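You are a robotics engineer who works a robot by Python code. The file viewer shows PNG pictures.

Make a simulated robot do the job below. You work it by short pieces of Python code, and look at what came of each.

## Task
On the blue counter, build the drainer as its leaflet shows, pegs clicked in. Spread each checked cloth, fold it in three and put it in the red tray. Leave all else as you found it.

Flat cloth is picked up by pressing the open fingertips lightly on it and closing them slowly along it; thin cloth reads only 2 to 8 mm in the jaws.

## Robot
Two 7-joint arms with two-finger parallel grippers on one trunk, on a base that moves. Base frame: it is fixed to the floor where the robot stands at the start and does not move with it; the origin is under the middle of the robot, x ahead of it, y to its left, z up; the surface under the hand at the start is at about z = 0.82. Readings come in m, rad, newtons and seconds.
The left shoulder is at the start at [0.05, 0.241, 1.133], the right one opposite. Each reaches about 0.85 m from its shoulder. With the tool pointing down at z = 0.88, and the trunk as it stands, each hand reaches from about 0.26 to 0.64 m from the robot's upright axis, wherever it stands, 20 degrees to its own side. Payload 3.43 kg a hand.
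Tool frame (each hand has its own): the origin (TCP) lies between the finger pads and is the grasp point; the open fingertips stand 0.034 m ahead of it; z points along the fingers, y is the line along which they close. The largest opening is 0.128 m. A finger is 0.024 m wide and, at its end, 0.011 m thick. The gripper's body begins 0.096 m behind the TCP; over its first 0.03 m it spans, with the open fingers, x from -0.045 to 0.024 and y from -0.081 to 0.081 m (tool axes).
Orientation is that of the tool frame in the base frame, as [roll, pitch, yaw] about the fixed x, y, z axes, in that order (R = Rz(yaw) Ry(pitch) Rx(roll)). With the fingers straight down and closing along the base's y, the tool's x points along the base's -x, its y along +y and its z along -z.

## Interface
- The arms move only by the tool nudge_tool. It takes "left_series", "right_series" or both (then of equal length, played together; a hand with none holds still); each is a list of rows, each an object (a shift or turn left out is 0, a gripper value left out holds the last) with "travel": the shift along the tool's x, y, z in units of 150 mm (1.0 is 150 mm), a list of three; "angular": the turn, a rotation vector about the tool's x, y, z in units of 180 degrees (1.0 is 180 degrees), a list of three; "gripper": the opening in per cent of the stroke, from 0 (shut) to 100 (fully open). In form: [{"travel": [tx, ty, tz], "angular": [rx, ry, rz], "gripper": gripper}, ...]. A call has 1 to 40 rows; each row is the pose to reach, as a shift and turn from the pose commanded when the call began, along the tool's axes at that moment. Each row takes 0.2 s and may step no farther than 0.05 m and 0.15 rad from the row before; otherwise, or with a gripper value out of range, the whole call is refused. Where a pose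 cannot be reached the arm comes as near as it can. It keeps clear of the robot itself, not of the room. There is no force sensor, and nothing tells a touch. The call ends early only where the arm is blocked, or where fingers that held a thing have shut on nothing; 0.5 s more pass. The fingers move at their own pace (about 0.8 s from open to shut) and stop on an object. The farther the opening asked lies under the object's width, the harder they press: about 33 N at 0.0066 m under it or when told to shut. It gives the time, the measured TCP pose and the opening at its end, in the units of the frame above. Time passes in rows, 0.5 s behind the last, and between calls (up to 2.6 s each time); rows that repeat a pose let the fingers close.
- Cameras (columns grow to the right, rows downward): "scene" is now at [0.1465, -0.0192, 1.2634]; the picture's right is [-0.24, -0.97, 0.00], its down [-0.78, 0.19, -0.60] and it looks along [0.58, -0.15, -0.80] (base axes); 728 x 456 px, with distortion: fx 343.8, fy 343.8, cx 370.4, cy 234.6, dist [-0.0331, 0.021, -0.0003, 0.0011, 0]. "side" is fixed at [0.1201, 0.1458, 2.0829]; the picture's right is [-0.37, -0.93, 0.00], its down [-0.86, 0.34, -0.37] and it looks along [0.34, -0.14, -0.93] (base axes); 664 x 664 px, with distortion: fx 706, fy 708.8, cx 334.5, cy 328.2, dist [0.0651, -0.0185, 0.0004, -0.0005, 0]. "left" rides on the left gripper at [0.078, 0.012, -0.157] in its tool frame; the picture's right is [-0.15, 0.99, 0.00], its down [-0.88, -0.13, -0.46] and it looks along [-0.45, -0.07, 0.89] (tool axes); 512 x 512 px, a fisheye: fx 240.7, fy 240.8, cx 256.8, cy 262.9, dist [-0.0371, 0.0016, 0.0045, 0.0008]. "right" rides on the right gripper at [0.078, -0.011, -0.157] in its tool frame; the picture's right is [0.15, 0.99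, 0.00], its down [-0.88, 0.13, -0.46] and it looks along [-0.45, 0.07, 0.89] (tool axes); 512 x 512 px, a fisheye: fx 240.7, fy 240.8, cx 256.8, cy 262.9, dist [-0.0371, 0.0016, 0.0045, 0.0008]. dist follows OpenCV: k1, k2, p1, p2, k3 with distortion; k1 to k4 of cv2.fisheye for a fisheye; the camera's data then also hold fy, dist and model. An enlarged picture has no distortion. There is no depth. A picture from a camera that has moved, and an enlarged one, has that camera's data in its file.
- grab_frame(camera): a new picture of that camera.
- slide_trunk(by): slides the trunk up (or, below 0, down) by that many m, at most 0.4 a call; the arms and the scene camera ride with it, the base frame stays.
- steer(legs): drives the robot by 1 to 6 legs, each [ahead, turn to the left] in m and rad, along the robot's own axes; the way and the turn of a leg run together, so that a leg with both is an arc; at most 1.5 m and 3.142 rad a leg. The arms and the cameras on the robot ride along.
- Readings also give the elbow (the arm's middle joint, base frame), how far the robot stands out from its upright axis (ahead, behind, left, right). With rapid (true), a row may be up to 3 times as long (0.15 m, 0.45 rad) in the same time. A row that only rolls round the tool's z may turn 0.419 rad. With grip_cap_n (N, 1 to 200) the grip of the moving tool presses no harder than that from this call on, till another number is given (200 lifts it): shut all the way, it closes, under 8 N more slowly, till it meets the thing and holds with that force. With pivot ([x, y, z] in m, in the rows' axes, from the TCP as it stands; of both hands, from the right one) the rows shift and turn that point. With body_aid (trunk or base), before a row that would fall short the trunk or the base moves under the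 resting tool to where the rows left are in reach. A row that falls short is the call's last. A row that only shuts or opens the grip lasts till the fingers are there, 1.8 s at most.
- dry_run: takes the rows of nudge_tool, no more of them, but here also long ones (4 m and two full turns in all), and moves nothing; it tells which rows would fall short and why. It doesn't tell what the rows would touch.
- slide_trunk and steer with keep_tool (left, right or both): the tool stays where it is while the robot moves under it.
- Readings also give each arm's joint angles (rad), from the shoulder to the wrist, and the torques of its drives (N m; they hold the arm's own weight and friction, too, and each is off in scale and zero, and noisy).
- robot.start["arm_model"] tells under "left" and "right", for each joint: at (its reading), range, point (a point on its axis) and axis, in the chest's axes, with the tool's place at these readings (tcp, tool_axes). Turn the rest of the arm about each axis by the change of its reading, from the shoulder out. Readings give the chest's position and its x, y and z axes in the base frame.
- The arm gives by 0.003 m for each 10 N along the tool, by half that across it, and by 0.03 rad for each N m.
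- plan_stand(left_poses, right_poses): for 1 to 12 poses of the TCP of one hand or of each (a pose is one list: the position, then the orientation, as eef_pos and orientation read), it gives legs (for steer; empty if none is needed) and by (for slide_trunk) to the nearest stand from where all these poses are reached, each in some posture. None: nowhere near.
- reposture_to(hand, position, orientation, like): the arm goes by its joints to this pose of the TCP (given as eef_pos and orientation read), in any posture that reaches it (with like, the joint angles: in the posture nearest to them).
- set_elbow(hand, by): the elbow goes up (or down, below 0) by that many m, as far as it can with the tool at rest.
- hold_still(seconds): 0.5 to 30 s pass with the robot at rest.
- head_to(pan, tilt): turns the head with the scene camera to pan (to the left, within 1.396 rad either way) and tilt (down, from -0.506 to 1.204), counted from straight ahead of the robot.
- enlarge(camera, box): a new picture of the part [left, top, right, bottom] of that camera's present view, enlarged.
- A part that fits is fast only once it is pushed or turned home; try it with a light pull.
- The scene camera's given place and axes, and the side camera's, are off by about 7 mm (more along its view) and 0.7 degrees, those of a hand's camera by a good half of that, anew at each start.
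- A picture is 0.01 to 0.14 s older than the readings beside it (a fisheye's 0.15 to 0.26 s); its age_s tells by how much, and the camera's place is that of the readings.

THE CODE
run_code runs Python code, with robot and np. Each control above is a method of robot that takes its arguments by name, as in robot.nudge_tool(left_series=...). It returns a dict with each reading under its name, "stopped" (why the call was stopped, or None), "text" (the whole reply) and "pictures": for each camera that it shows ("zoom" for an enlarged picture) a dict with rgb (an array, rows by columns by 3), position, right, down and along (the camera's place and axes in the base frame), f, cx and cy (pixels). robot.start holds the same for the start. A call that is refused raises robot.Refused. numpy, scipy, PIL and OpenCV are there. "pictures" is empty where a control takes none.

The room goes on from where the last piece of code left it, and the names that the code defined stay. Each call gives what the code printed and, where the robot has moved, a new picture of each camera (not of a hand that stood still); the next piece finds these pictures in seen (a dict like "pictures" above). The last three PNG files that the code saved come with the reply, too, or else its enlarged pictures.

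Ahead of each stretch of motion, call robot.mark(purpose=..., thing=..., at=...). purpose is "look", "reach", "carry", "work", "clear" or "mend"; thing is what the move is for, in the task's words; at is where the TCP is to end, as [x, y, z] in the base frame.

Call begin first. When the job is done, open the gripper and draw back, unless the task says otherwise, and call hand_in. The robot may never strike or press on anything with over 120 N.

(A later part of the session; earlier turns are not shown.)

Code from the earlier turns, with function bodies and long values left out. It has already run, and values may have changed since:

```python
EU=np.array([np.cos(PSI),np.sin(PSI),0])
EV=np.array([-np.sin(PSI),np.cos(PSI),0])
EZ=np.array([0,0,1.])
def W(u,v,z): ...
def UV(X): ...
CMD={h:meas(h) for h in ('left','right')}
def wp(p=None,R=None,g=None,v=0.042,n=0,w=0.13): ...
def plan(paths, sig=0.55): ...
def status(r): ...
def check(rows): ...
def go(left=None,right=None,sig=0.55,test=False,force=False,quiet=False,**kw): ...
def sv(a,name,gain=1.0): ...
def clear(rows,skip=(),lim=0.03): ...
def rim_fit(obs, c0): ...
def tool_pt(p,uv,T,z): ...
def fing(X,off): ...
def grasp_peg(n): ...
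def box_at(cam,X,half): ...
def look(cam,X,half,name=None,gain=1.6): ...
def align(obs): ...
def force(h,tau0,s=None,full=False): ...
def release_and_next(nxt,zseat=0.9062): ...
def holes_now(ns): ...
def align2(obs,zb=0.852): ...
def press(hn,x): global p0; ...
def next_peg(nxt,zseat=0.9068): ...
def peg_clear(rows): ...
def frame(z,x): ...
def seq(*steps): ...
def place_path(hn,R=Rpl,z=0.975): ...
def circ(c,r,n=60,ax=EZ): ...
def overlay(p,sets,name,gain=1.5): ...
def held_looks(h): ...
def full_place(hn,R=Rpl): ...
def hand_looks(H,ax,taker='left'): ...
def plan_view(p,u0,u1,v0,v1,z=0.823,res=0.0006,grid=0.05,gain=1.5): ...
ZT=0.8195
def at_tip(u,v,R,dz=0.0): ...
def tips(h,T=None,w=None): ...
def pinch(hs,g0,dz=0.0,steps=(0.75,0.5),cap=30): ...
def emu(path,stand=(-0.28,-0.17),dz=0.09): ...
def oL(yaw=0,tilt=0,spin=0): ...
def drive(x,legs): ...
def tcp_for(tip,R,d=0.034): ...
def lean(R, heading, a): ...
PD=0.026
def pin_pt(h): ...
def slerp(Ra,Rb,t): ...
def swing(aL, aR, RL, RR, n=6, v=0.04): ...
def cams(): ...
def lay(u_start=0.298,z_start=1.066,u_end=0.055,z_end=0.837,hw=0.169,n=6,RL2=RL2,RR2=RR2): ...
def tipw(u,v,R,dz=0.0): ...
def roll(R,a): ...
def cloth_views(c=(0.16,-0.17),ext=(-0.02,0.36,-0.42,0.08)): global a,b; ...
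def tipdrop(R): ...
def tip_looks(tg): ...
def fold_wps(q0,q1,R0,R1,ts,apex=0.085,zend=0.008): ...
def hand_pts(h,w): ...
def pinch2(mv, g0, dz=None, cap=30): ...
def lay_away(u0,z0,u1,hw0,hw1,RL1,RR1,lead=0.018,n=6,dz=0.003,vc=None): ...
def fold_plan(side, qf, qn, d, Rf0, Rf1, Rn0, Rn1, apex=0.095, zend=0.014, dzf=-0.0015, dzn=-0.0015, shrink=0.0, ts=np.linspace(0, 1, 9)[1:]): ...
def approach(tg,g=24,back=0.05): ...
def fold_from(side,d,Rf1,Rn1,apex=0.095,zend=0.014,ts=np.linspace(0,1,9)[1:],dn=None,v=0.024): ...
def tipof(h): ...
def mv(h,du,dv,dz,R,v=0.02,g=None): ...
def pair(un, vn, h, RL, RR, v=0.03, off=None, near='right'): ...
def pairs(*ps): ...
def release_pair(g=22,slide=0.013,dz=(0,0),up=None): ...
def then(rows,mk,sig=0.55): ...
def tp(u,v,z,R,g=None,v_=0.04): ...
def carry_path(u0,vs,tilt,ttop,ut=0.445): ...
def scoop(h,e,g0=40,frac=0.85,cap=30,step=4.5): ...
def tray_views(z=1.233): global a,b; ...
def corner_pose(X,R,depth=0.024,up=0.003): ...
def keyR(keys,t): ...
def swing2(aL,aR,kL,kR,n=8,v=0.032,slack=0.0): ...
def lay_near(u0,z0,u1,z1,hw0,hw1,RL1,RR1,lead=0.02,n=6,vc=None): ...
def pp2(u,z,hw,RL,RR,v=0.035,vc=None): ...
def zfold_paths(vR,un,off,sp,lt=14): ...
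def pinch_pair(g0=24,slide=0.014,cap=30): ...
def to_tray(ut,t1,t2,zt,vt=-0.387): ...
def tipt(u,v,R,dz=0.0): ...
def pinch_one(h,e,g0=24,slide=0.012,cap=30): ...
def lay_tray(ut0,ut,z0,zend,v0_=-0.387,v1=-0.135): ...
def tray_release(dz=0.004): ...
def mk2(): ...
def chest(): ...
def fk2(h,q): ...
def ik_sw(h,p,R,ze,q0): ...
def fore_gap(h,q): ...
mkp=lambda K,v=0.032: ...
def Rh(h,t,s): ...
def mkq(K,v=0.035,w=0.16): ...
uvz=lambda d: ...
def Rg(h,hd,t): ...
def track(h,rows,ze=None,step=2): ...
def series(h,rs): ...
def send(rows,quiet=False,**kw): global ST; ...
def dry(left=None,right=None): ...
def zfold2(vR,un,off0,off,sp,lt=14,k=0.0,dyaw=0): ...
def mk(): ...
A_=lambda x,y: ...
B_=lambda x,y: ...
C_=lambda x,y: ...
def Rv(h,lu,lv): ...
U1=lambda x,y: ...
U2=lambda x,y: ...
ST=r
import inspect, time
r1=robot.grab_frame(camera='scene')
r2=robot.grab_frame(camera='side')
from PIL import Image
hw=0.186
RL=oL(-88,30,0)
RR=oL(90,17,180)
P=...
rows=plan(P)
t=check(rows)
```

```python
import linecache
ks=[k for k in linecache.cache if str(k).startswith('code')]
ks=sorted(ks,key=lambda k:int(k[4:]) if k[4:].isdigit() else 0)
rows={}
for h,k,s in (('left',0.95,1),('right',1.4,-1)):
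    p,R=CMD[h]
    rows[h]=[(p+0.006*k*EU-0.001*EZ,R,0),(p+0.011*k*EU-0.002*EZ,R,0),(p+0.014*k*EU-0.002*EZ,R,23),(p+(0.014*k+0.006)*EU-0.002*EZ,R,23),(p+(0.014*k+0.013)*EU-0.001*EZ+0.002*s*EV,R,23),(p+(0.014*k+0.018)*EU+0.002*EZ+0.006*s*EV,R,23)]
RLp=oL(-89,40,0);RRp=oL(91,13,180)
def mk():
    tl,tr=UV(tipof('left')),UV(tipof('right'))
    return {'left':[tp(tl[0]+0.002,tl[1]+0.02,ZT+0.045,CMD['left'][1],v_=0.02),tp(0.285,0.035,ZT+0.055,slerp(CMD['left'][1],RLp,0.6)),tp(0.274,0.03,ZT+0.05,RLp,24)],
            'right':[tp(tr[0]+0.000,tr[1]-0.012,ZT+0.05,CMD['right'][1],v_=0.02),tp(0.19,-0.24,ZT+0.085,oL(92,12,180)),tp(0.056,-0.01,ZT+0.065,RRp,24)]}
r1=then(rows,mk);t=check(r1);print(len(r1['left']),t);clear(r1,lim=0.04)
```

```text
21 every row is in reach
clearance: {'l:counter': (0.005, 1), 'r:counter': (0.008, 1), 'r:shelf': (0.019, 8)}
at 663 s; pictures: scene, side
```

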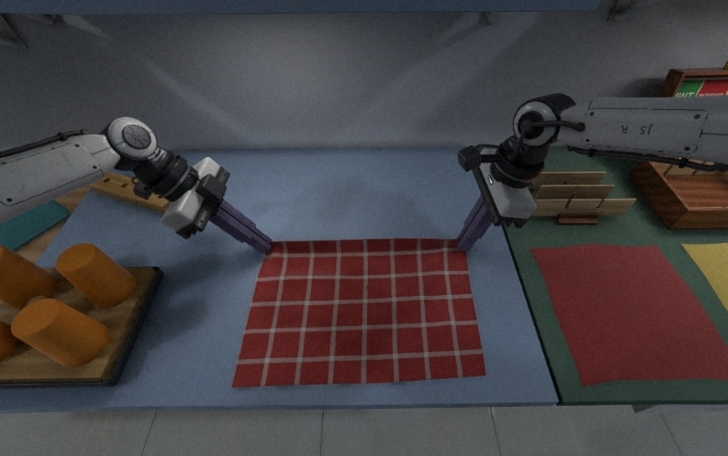

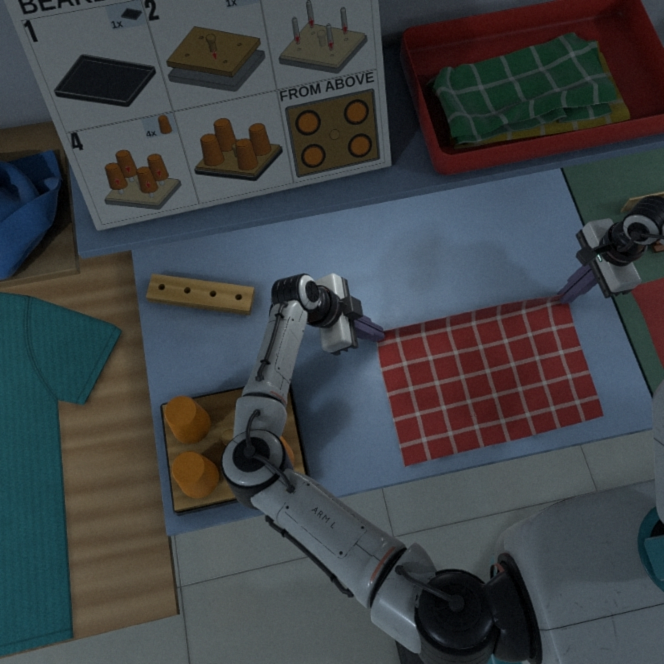

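```python
robot.mark(purpose='clear',thing='red checked cloth',at=list(map(float,r1['left'][-1][0])))
send(r1);print(UV(np.array(ST['left_elbow'])))
cloth_views()
```

```text
t 667.8 stopped=None
 left p=[ 0.5481 -0.0718  0.892 ] dp(mm)=[ 0.1 -0.4 -0.5] dR(deg)=[ 0.17 -0.09 -0.07] w=0.0298 q=[ 1.182  0.817 -1.401  1.164  2.079 -1.178 -1.431]
 right p=[ 0.3225 -0.1026  0.9135] dp(mm)=[-0.3 -0.2 -0.2] dR(deg)=[-0.27  0.13 -0.05] w=0.0298 q=[ 1.702 -0.159 -1.937  1.616 -1.485  0.962  0.161]
[-0.0111  0.2797  1.14  ]
at 668 s; pictures: scene, right, left, side, a.png, b.png
```

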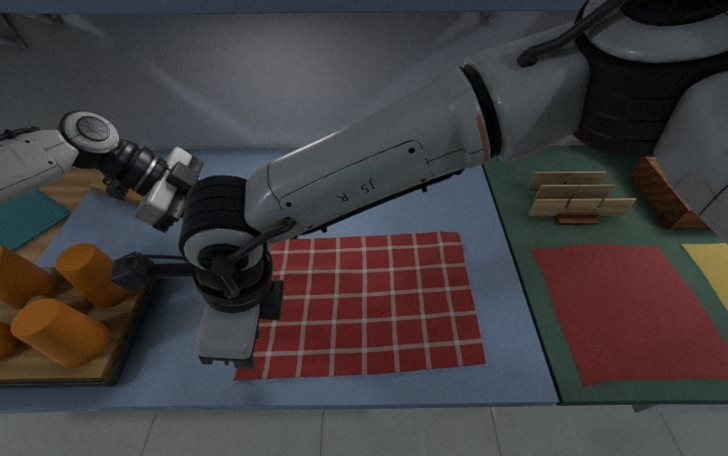

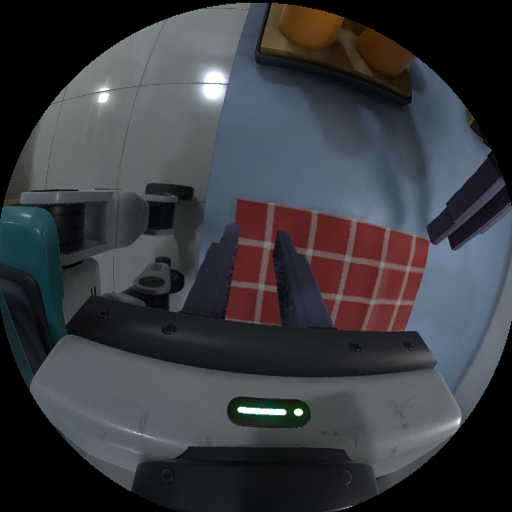

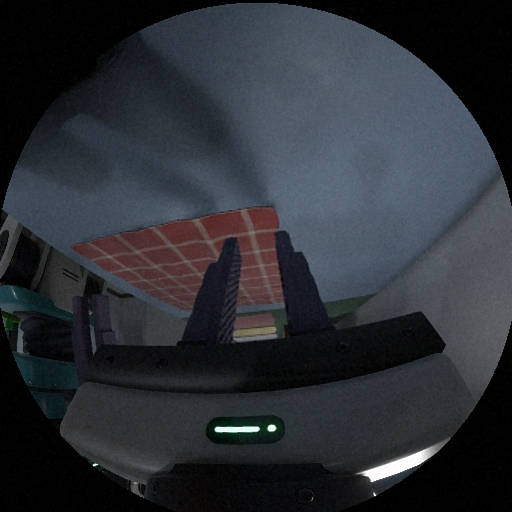

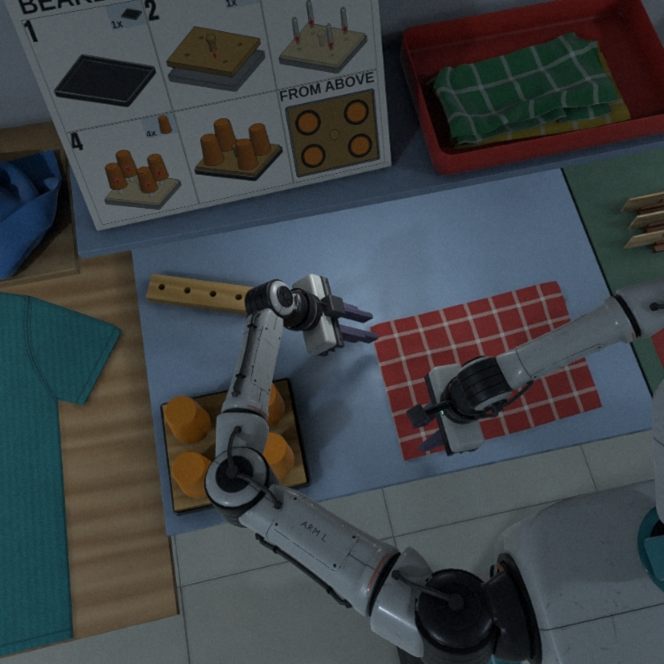

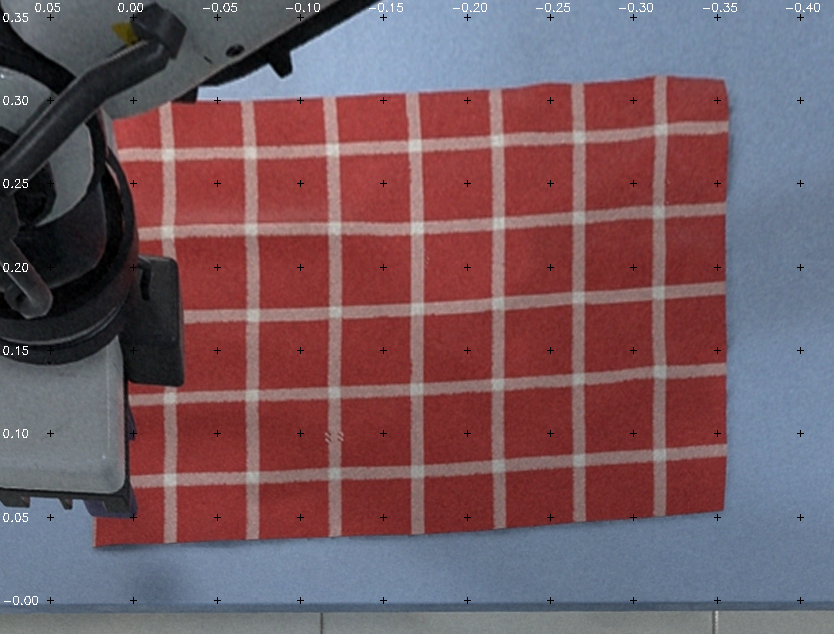

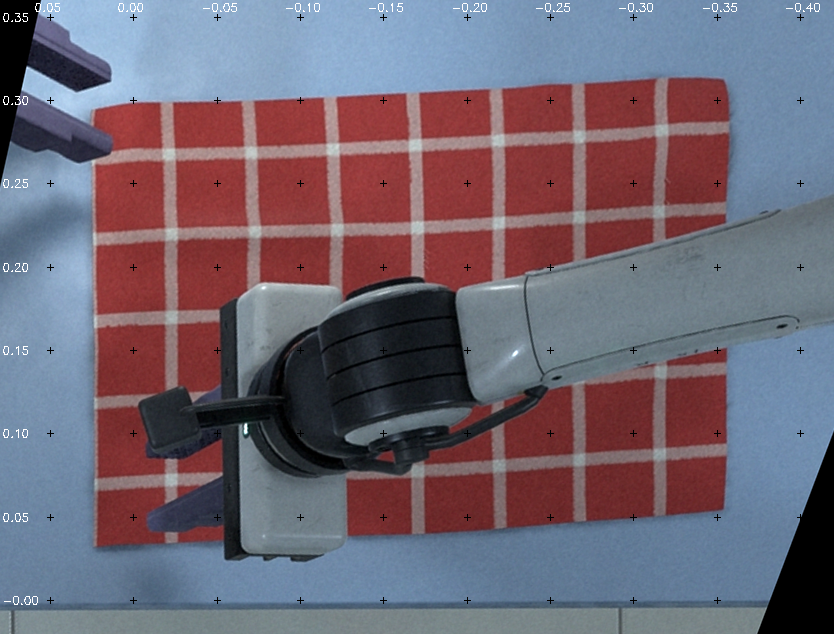

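```python
RLp=oL(-89.5,40,0);RRp=oL(90.5,13,180)
pL=tipw(0.295-0.022,0.024-0.009,RLp,-0.0015);pR=tipw(0.033+0.025,0.022-0.012,RRp,-0.0015)
L=[wp(pL+0.02*EZ+0.004*EV,RLp,24,v=0.025),wp(pL,RLp,v=0.012)]
Rr=[wp(pR+0.025*EZ,RRp,24,v=0.025),wp(pR,RRp,v=0.012)]
rows=go(left=L,right=Rr,test=True);clear(rows,lim=0.04)
z=look('right',W(0.055,0.01,0.825),50,'c.png',1.7)
overlay(z,[tips('right',(pR,RRp))],'c.png',1.7)
z2=look('left',W(0.275,0.015,0.825),55,'b.png',2.0)
overlay(z2,[tips('left',(pL,RLp))],'b.png',2.0)
```

```text
6 rows: every row is in reach
clearance: {'l:counter': (-0.001, 5), 'r:counter': (-0.0, 5)}
at 668 s; pictures: scene, side, c.png, b.png
```

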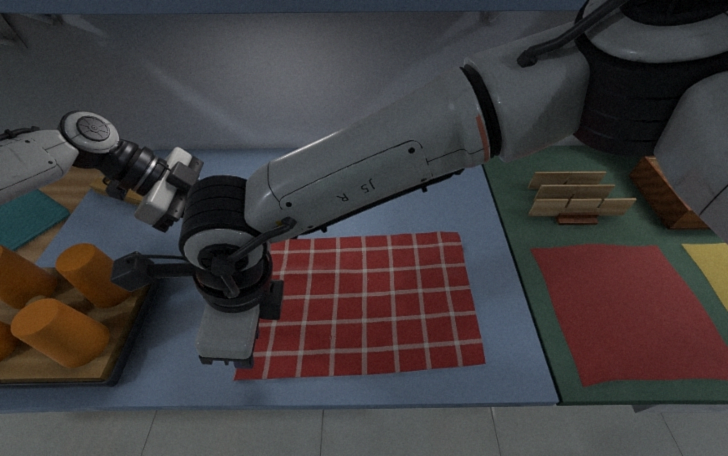

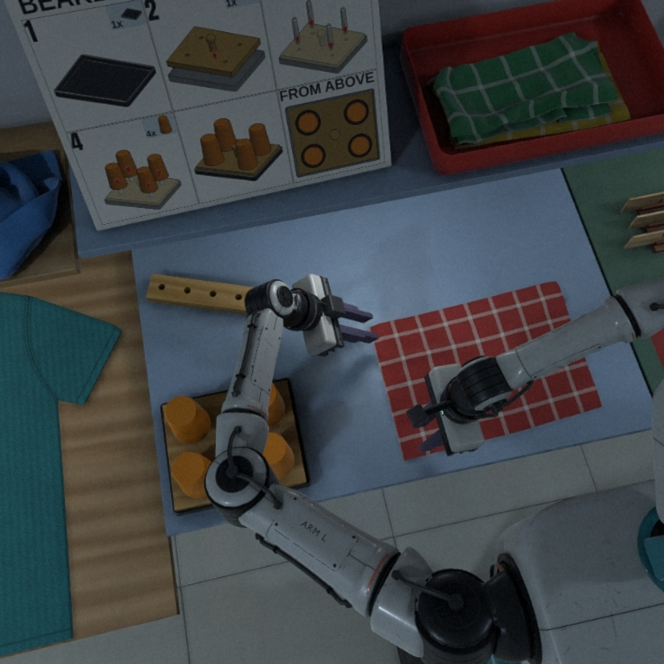

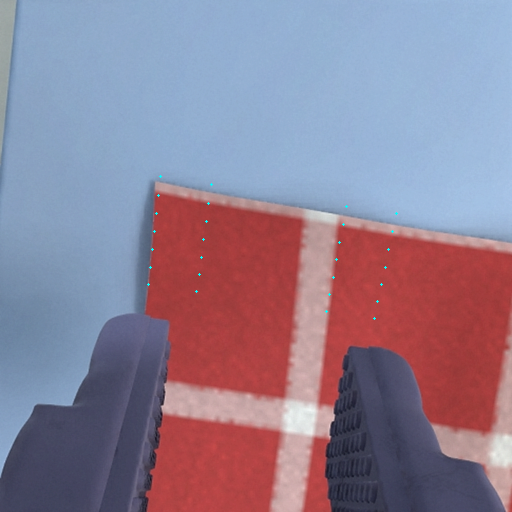

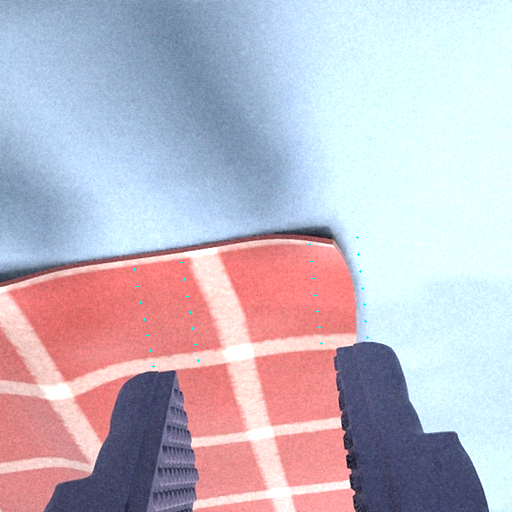

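```python
robot.mark(purpose='reach',thing='red checked cloth',at=list(map(float,pL)))
go(left=L,right=Rr,quiet=True)
robot.mark(purpose='work',thing='red checked cloth',at=list(map(float,pL)))
pinch_pair()
a=look('right',tipof('right'),50,'a.png',1.8);b=look('left',tipof('left'),50,'b.png',2.2);c=look('side',W(0.17,-0.16,0.82),150,None,2.0);sv(plan_view(c,-0.02,0.36,-0.42,0.08,z=0.821),'c.png')
```

```text
t 671.0 stopped=None
 left p=[ 0.5309 -0.0907  0.8551] dp(mm)=[ 0.8 -0.9  2.5] dR(deg)=[-0.43 -0.18  0.17] w=0.0017 q=[ 1.107  0.796 -1.414  1.19   2.068 -1.086 -1.447]
 right p=[ 0.3411 -0.081   0.8577] dp(mm)=[-1.2  0.2  2.2] dR(deg)=[0.15 0.18 0.01] w=0.0023 q=[ 1.581 -0.262 -2.032  1.41  -1.496  0.888  0.08 ]
at 671 s; pictures: scene, right, left, side, a.png, b.png, c.png
```

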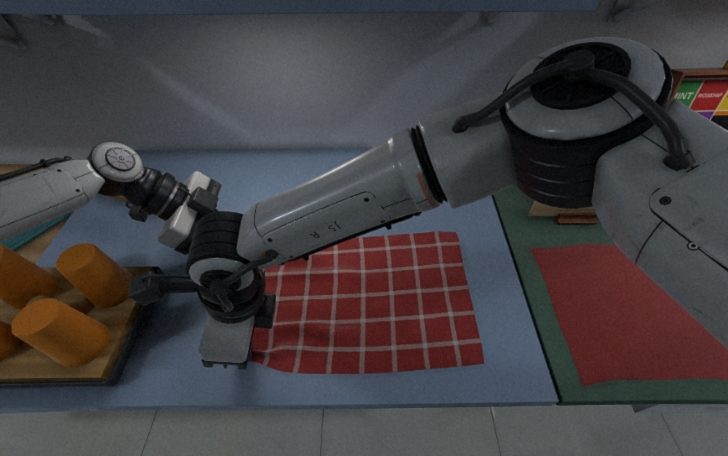

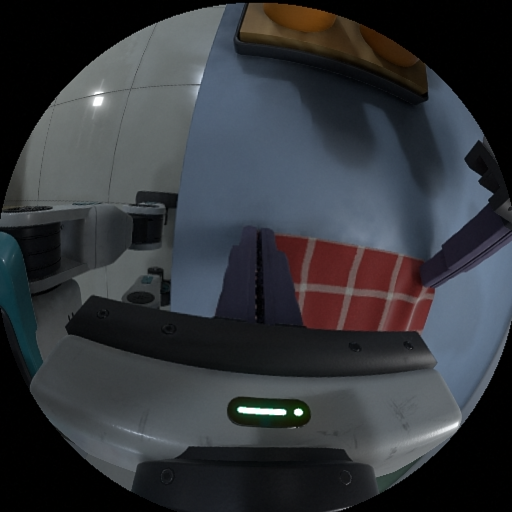

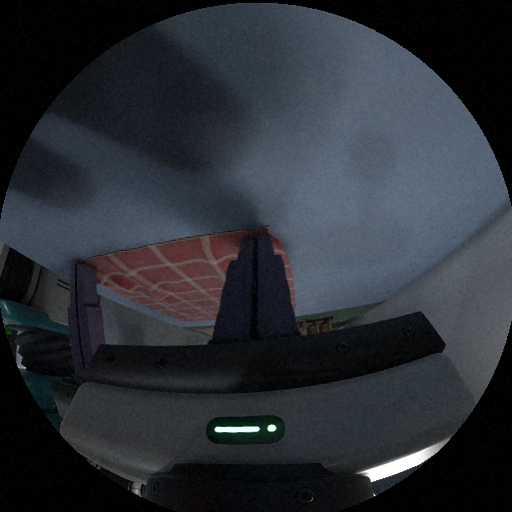

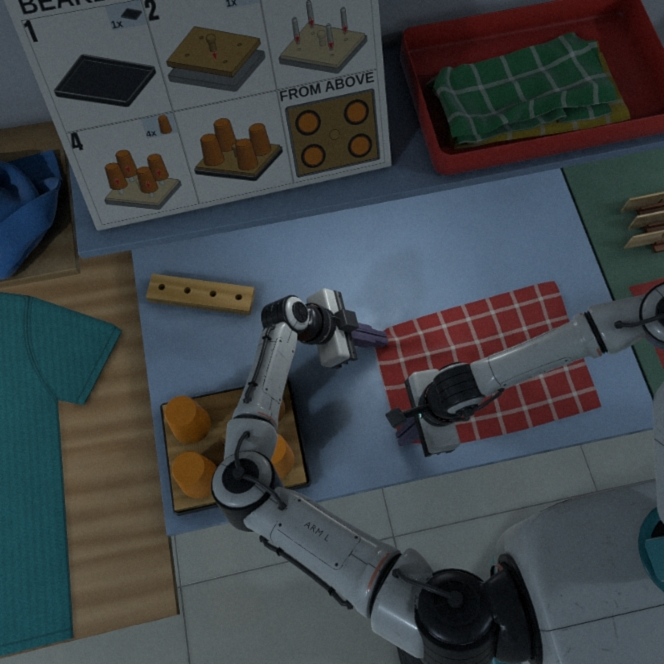

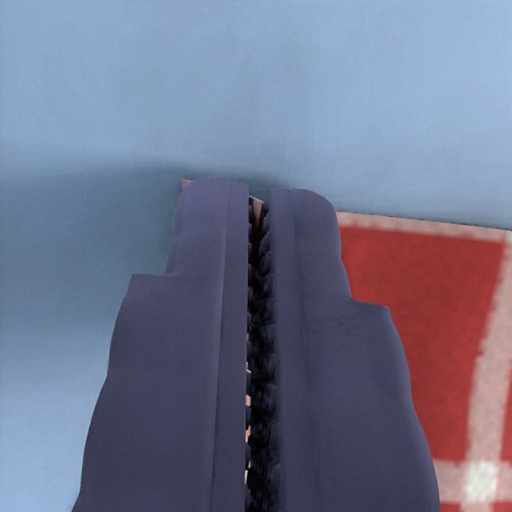

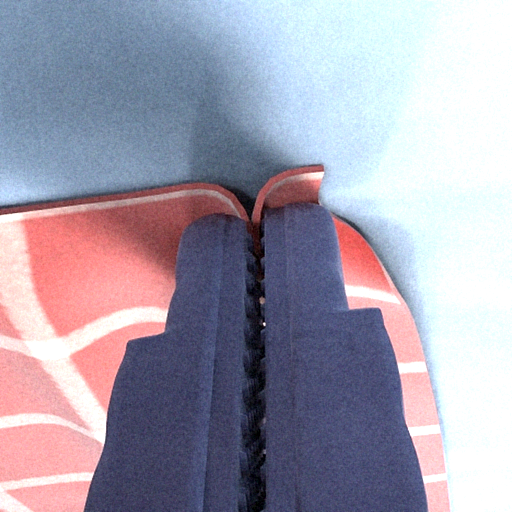

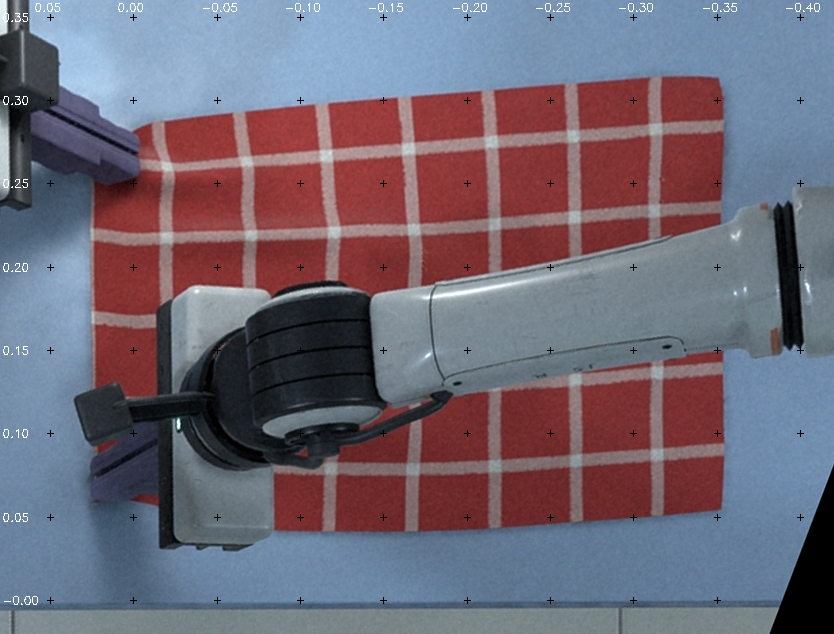

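```python
tl,tr=UV(tipof('left')),UV(tipof('right'));print(tl,tr)
vR=-0.3535;o0=tl[:2]-tr[:2]
A,B,C=zfold2(vR,tr[0],o0,np.array([o0[0],0.001]),0,lt=22,k=0.05,dyaw=1)
AB={h:A[h]+B[h] for h in A}
rows=go(sig=0.45,test=True,**AB);clear(rows,lim=0.05)
```

```text
[0.2591 0.009  0.8296] [0.072  0.0139 0.8263]
20 rows: every row is in reach
clearance: {'l:counter': (0.005, 0), 'l:shelf': (0.032, 11), 'l:rimF': (0.049, 11), 'l:GFR': (0.044, 0), 'r:counter': (0.006, 0)}
at 671 s; pictures: scene, side
```

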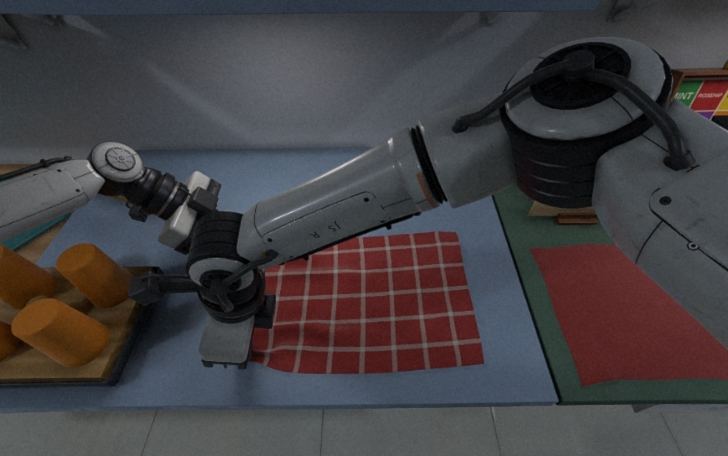

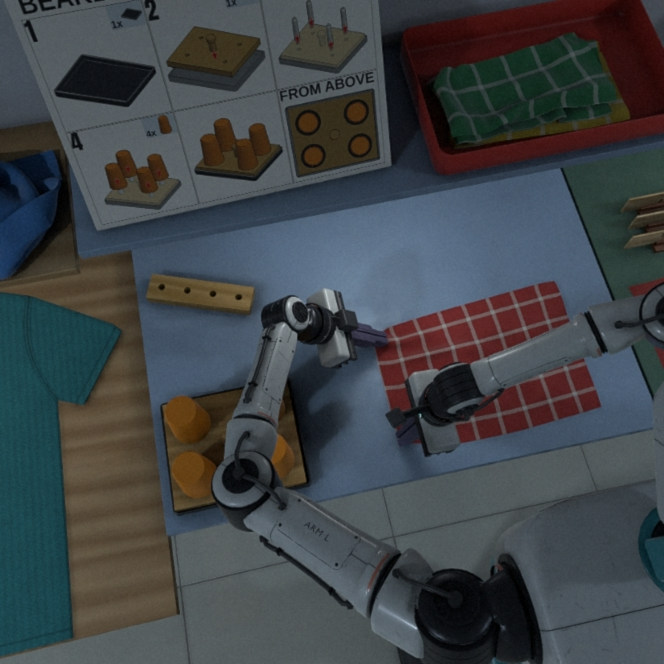

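```python
robot.mark(purpose='work',thing='red checked cloth',at=list(map(float,rows['left'][-1][0])))
if 'every row' in check(rows):
    send(rows)
    cloth_views()
```

```text
t 675.7 stopped=None
 left p=[ 0.4874 -0.4512  0.943 ] dp(mm)=[ 0.4 -0.5 -0.4] dR(deg)=[0.05 0.04 0.32] w=0.0017 q=[ 1.349  0.031 -1.529  1.112  1.557 -0.881 -0.599]
 right p=[ 0.3006 -0.4572  0.9444] dp(mm)=[-0.6 -0.7 -0.3] dR(deg)=[ 0.01  0.08 -0.08] w=0.0023 q=[ 1.6    1.278 -1.89   2.121 -1.248  0.923 -0.935]
at 676 s; pictures: scene, right, left, side, a.png, b.png
```

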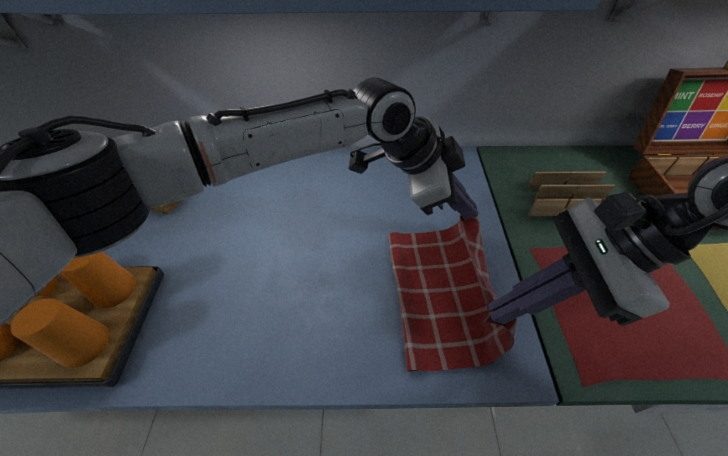

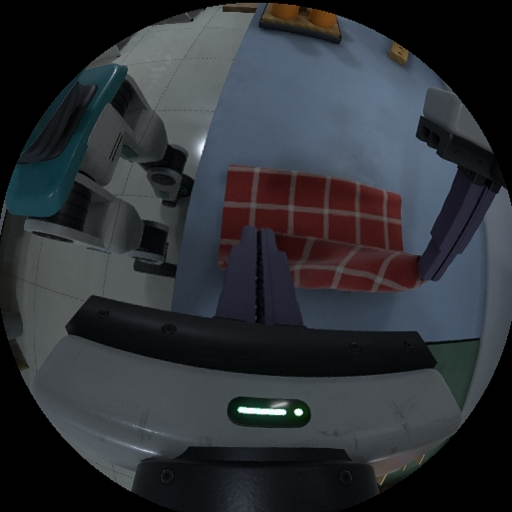

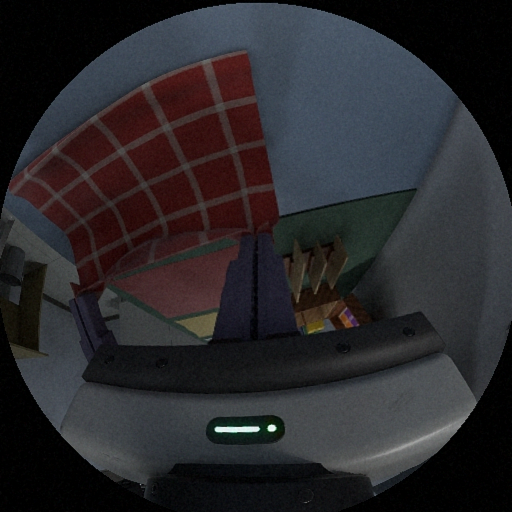

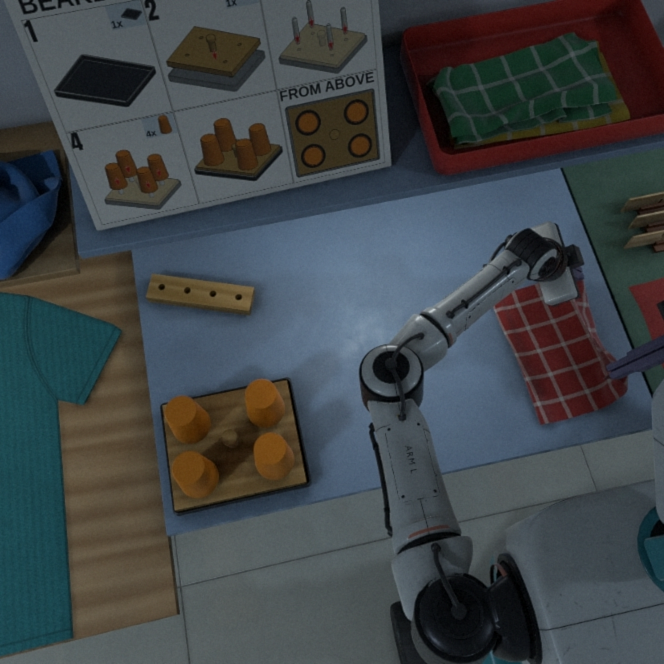

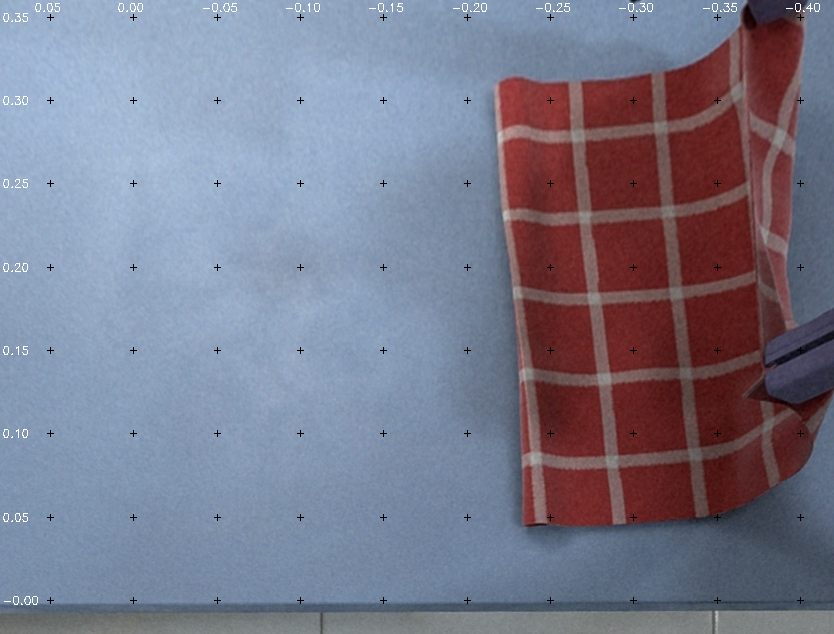

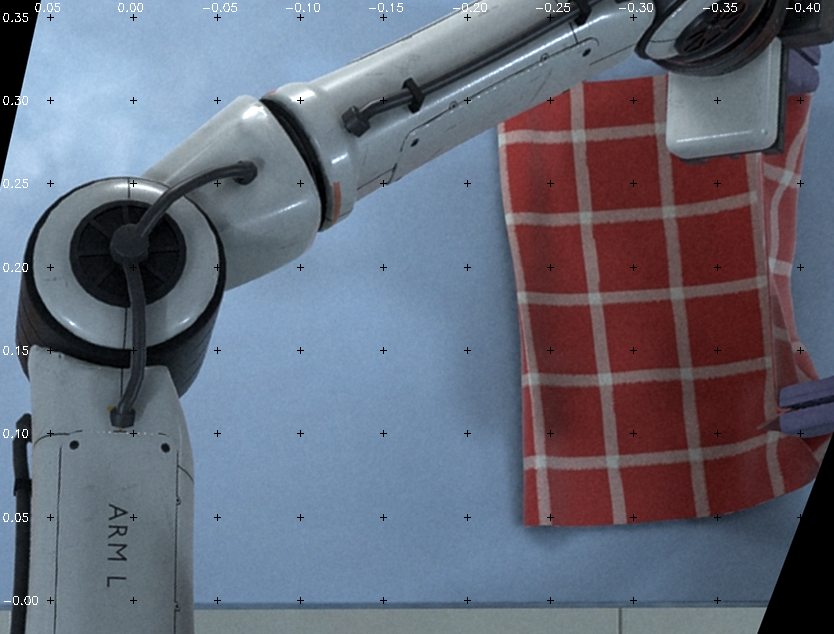

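```python
A,B,C=zfold2(vR,tr[0],o0,np.array([o0[0],0.0]),0,lt=22,k=0.05,dyaw=1)
for h in C:
    for w_ in C[h]: w_['p']=w_['p']-0.001*EV+0.001*EU
rows=go(test=True,**C);clear(rows,lim=0.04)
robot.mark(purpose='work',thing='red checked cloth',at=list(map(float,rows['left'][-1][0])))
if 'every row' in check(rows):
    send(rows)
    cloth_views(c=(0.18,-0.28),ext=(0.0,0.38,-0.44,-0.12))
```

```text
9 rows: every row is in reach
clearance: {'l:counter': (0.006, 8), 'r:counter': (0.009, 8)}
t 678.2 stopped=None
 left p=[ 0.504  -0.3395  0.8594] dp(mm)=[ 0.  -0.2 -0.1] dR(deg)=[-0.   -0.07  0.21] w=0.0017 q=[ 1.145  0.276 -1.443  1.096  1.768 -0.915 -0.967]
 right p=[ 0.3143 -0.3388  0.8646] dp(mm)=[-0.9 -0.7 -0.4] dR(deg)=[ 0.02  0.2  -0.01] w=0.0023 q=[ 1.56   0.672 -2.033  2.065 -1.752  0.855 -0.175]
at 678 s; pictures: scene, right, left, side, a.png, b.png
```

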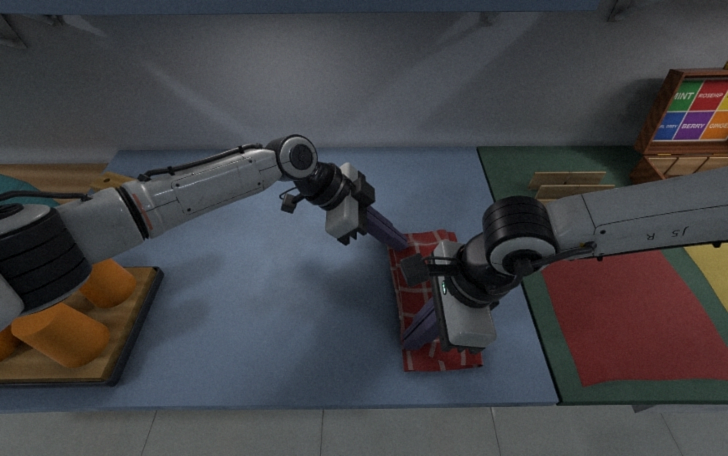

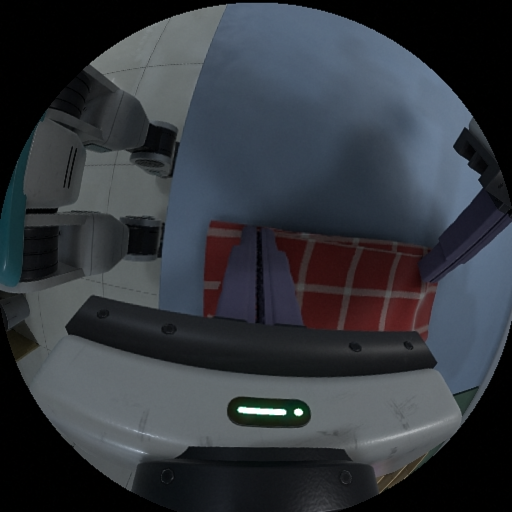

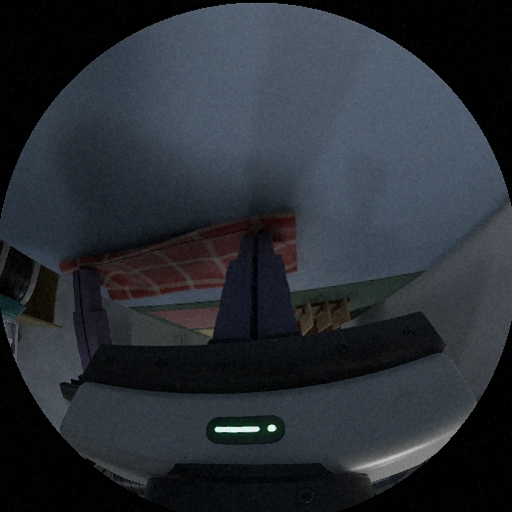

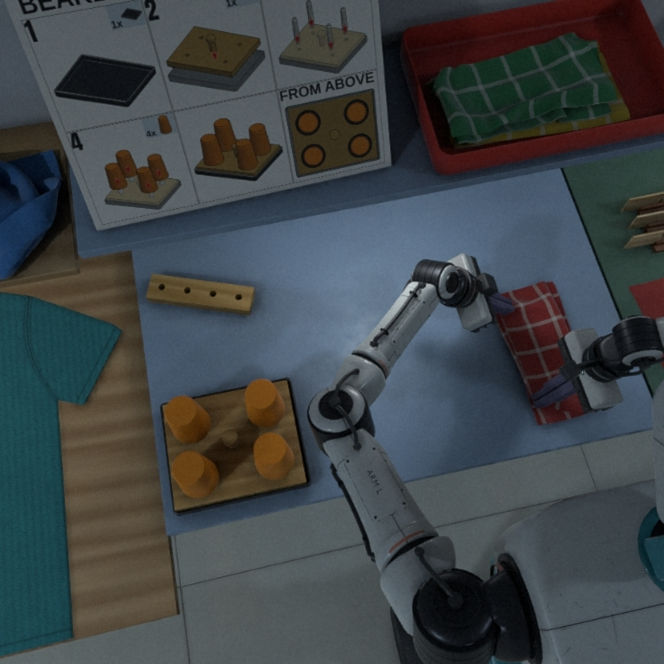

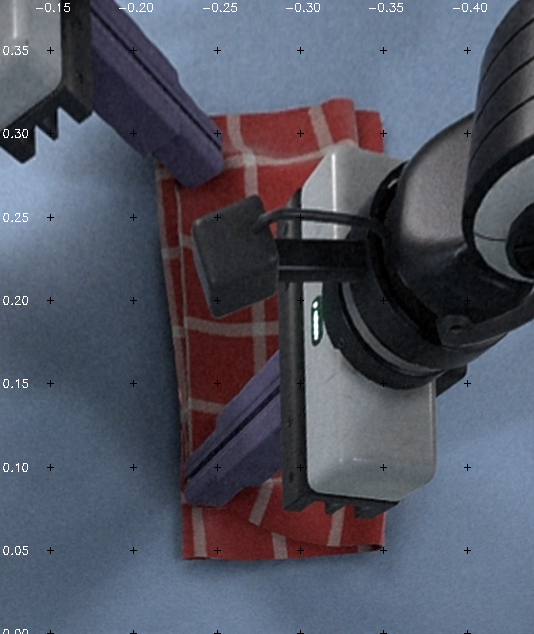

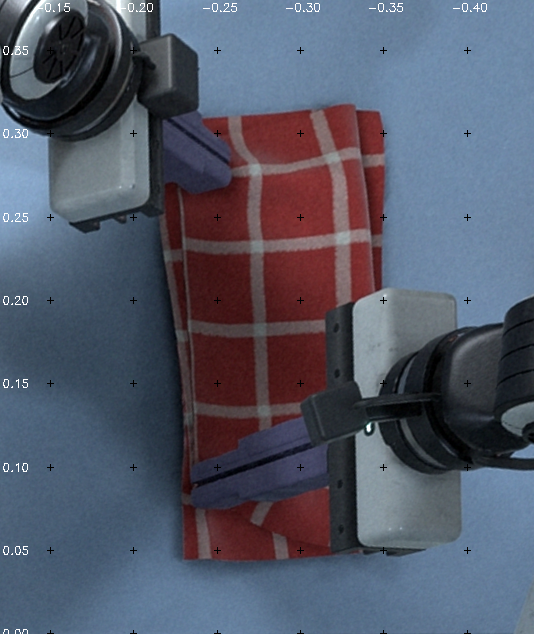

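```python
rows=release_pair(dz=(-0.001,-0.004))
for h in rows: rows[h]=[(p-0.002*EU,R,g) for p,R,g in rows[h]]
Rp=lean(oL(91.5,55,180),0,3.5)
def mk():
    tl,tr=UV(tipof('left')),UV(tipof('right'))
    return {'left':[tp(tl[0]+0.002,tl[1]+0.008,ZT+0.05,CMD['left'][1],v_=0.02),tp(0.275,-0.14,ZT+0.10,oL(-85,38,0)),tp(0.26,-0.02,ZT+0.11,oL(-80,36,0))],
            'right':[tp(tr[0]-0.002,tr[1]-0.002,ZT+0.05,CMD['right'][1],v_=0.02),tp(0.072,-0.268,ZT+0.065,oL(91.5,38,180),40),tp(0.067,-0.286,ZT+0.055,Rp)]}
r1=then(rows,mk);t=check(r1);print(len(r1['left']),t);clear(r1,lim=0.04)
if 'every row' in t:
    robot.mark(purpose='clear',thing='red checked cloth',at=list(map(float,r1['right'][-1][0])))
    send(r1);print(UV(np.array(ST['left_elbow'])))
    cloth_views(c=(0.18,-0.28),ext=(0.0,0.38,-0.44,-0.12))
    z=look('right',W(0.09,-0.29,0.825),70,'c.png',1.7)
```

```text
15 every row is in reach
clearance: {'l:counter': (0.005, 0), 'r:counter': (0.005, 0)}
t 681.9 stopped=None
 left p=[ 0.5224 -0.1199  0.953 ] dp(mm)=[-0.9  0.1 -0.8] dR(deg)=[-0.33  0.16  0.03] w=0.0277 q=[ 1.253  0.89  -1.361  1.543  1.857 -1.089 -0.894]
 right p=[ 0.2864 -0.3944  0.8918] dp(mm)=[-0.5 -0.2  0.1] dR(deg)=[-0.27  0.06 -0.26] w=0.0513 q=[ 1.154  1.243 -1.789  2.037 -0.855  0.559 -1.557]
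[-0.0209  0.2964  1.161 ]
at 682 s; pictures: scene, right, left, side, a.png, b.png, c.png
```

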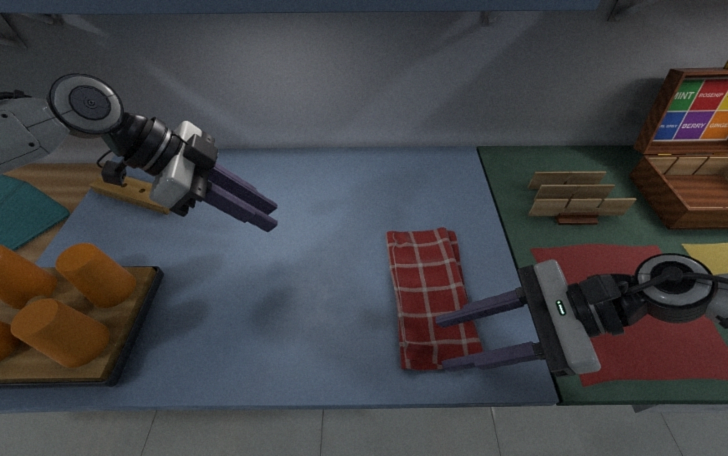

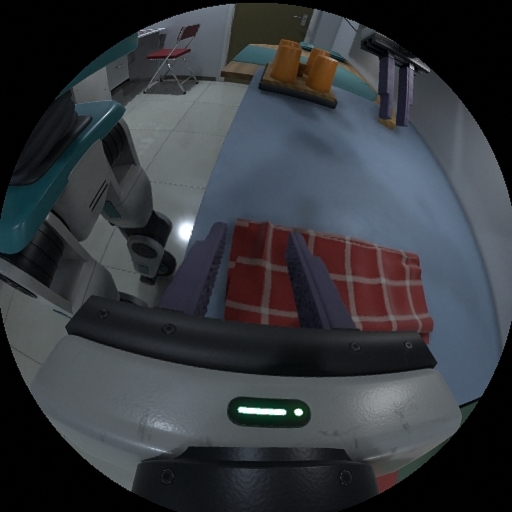

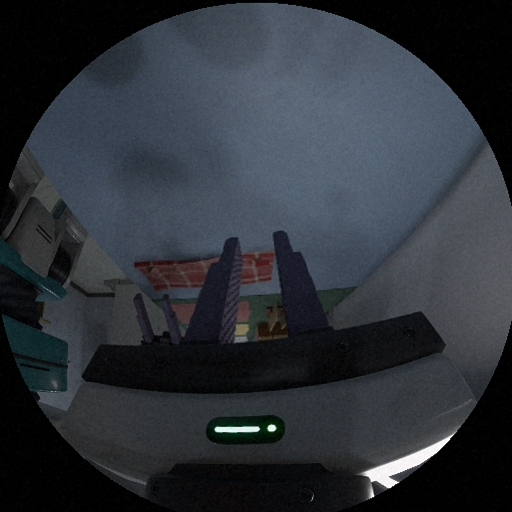

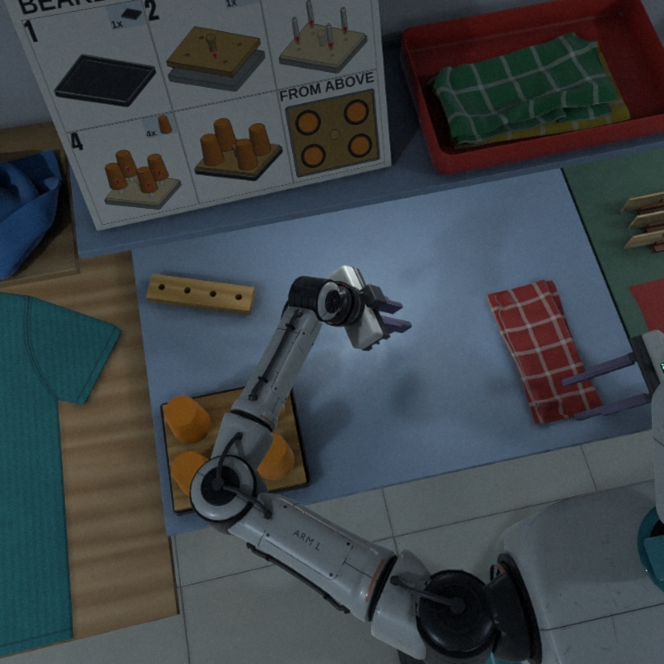

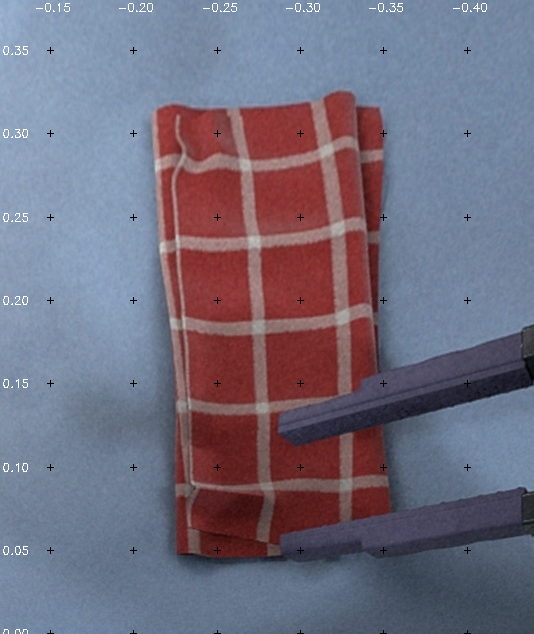

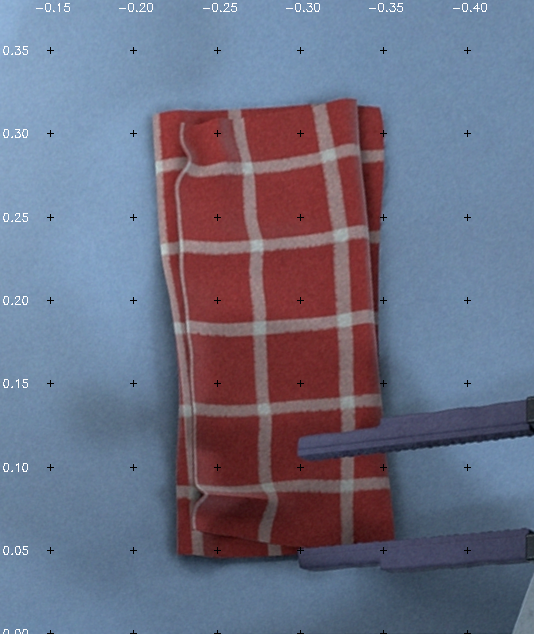

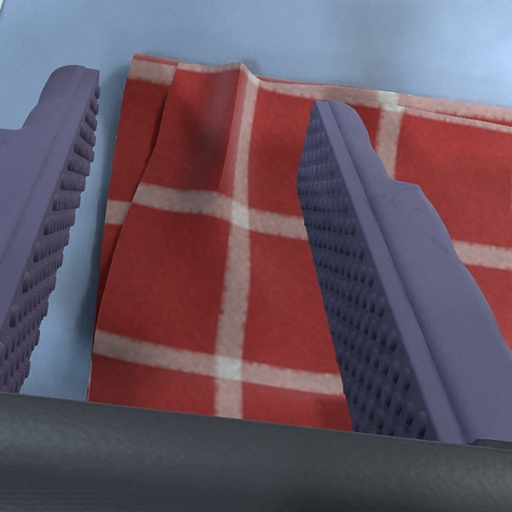

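```python
Rp=lean(oL(92,55,180),0,3.5)
es=np.cos(np.radians(2.3))*EU+np.sin(np.radians(2.3))*EV
pS=tipw(0.049+0.0185,-0.290+0.007,Rp,-0.0005)
robot.mark(purpose='reach',thing='red checked cloth',at=list(map(float,pS)))
go(right=[wp(pS+0.018*EZ,Rp,40,v=0.025),wp(pS,Rp,v=0.012)],quiet=True)
z=look('right',tipof('right'),60,'c.png',1.7)
scoop('right',es)
a=look('right',tipof('right'),60,'a.png',1.7);b=look('scene',W(0.13,-0.29,0.82),100,'b.png',1.8)
```

```text
t 685.8 stopped=None
 left p=[ 0.5222 -0.1201  0.9532] dp(mm)=[-1.1 -0.1 -0.6] dR(deg)=[-0.33  0.16  0.03] w=0.0277 q=[ 1.255  0.89  -1.361  1.541  1.855 -1.091 -0.892]
 right p=[ 0.3054 -0.3879  0.8516] dp(mm)=[-1.4  1.   2.3] dR(deg)=[ 0.04 -0.13  0.03] w=0.0049 q=[ 1.086  1.119 -1.789  1.881 -0.764  0.545 -1.696]
at 686 s; pictures: scene, right, side, c.png, a.png, b.png
```

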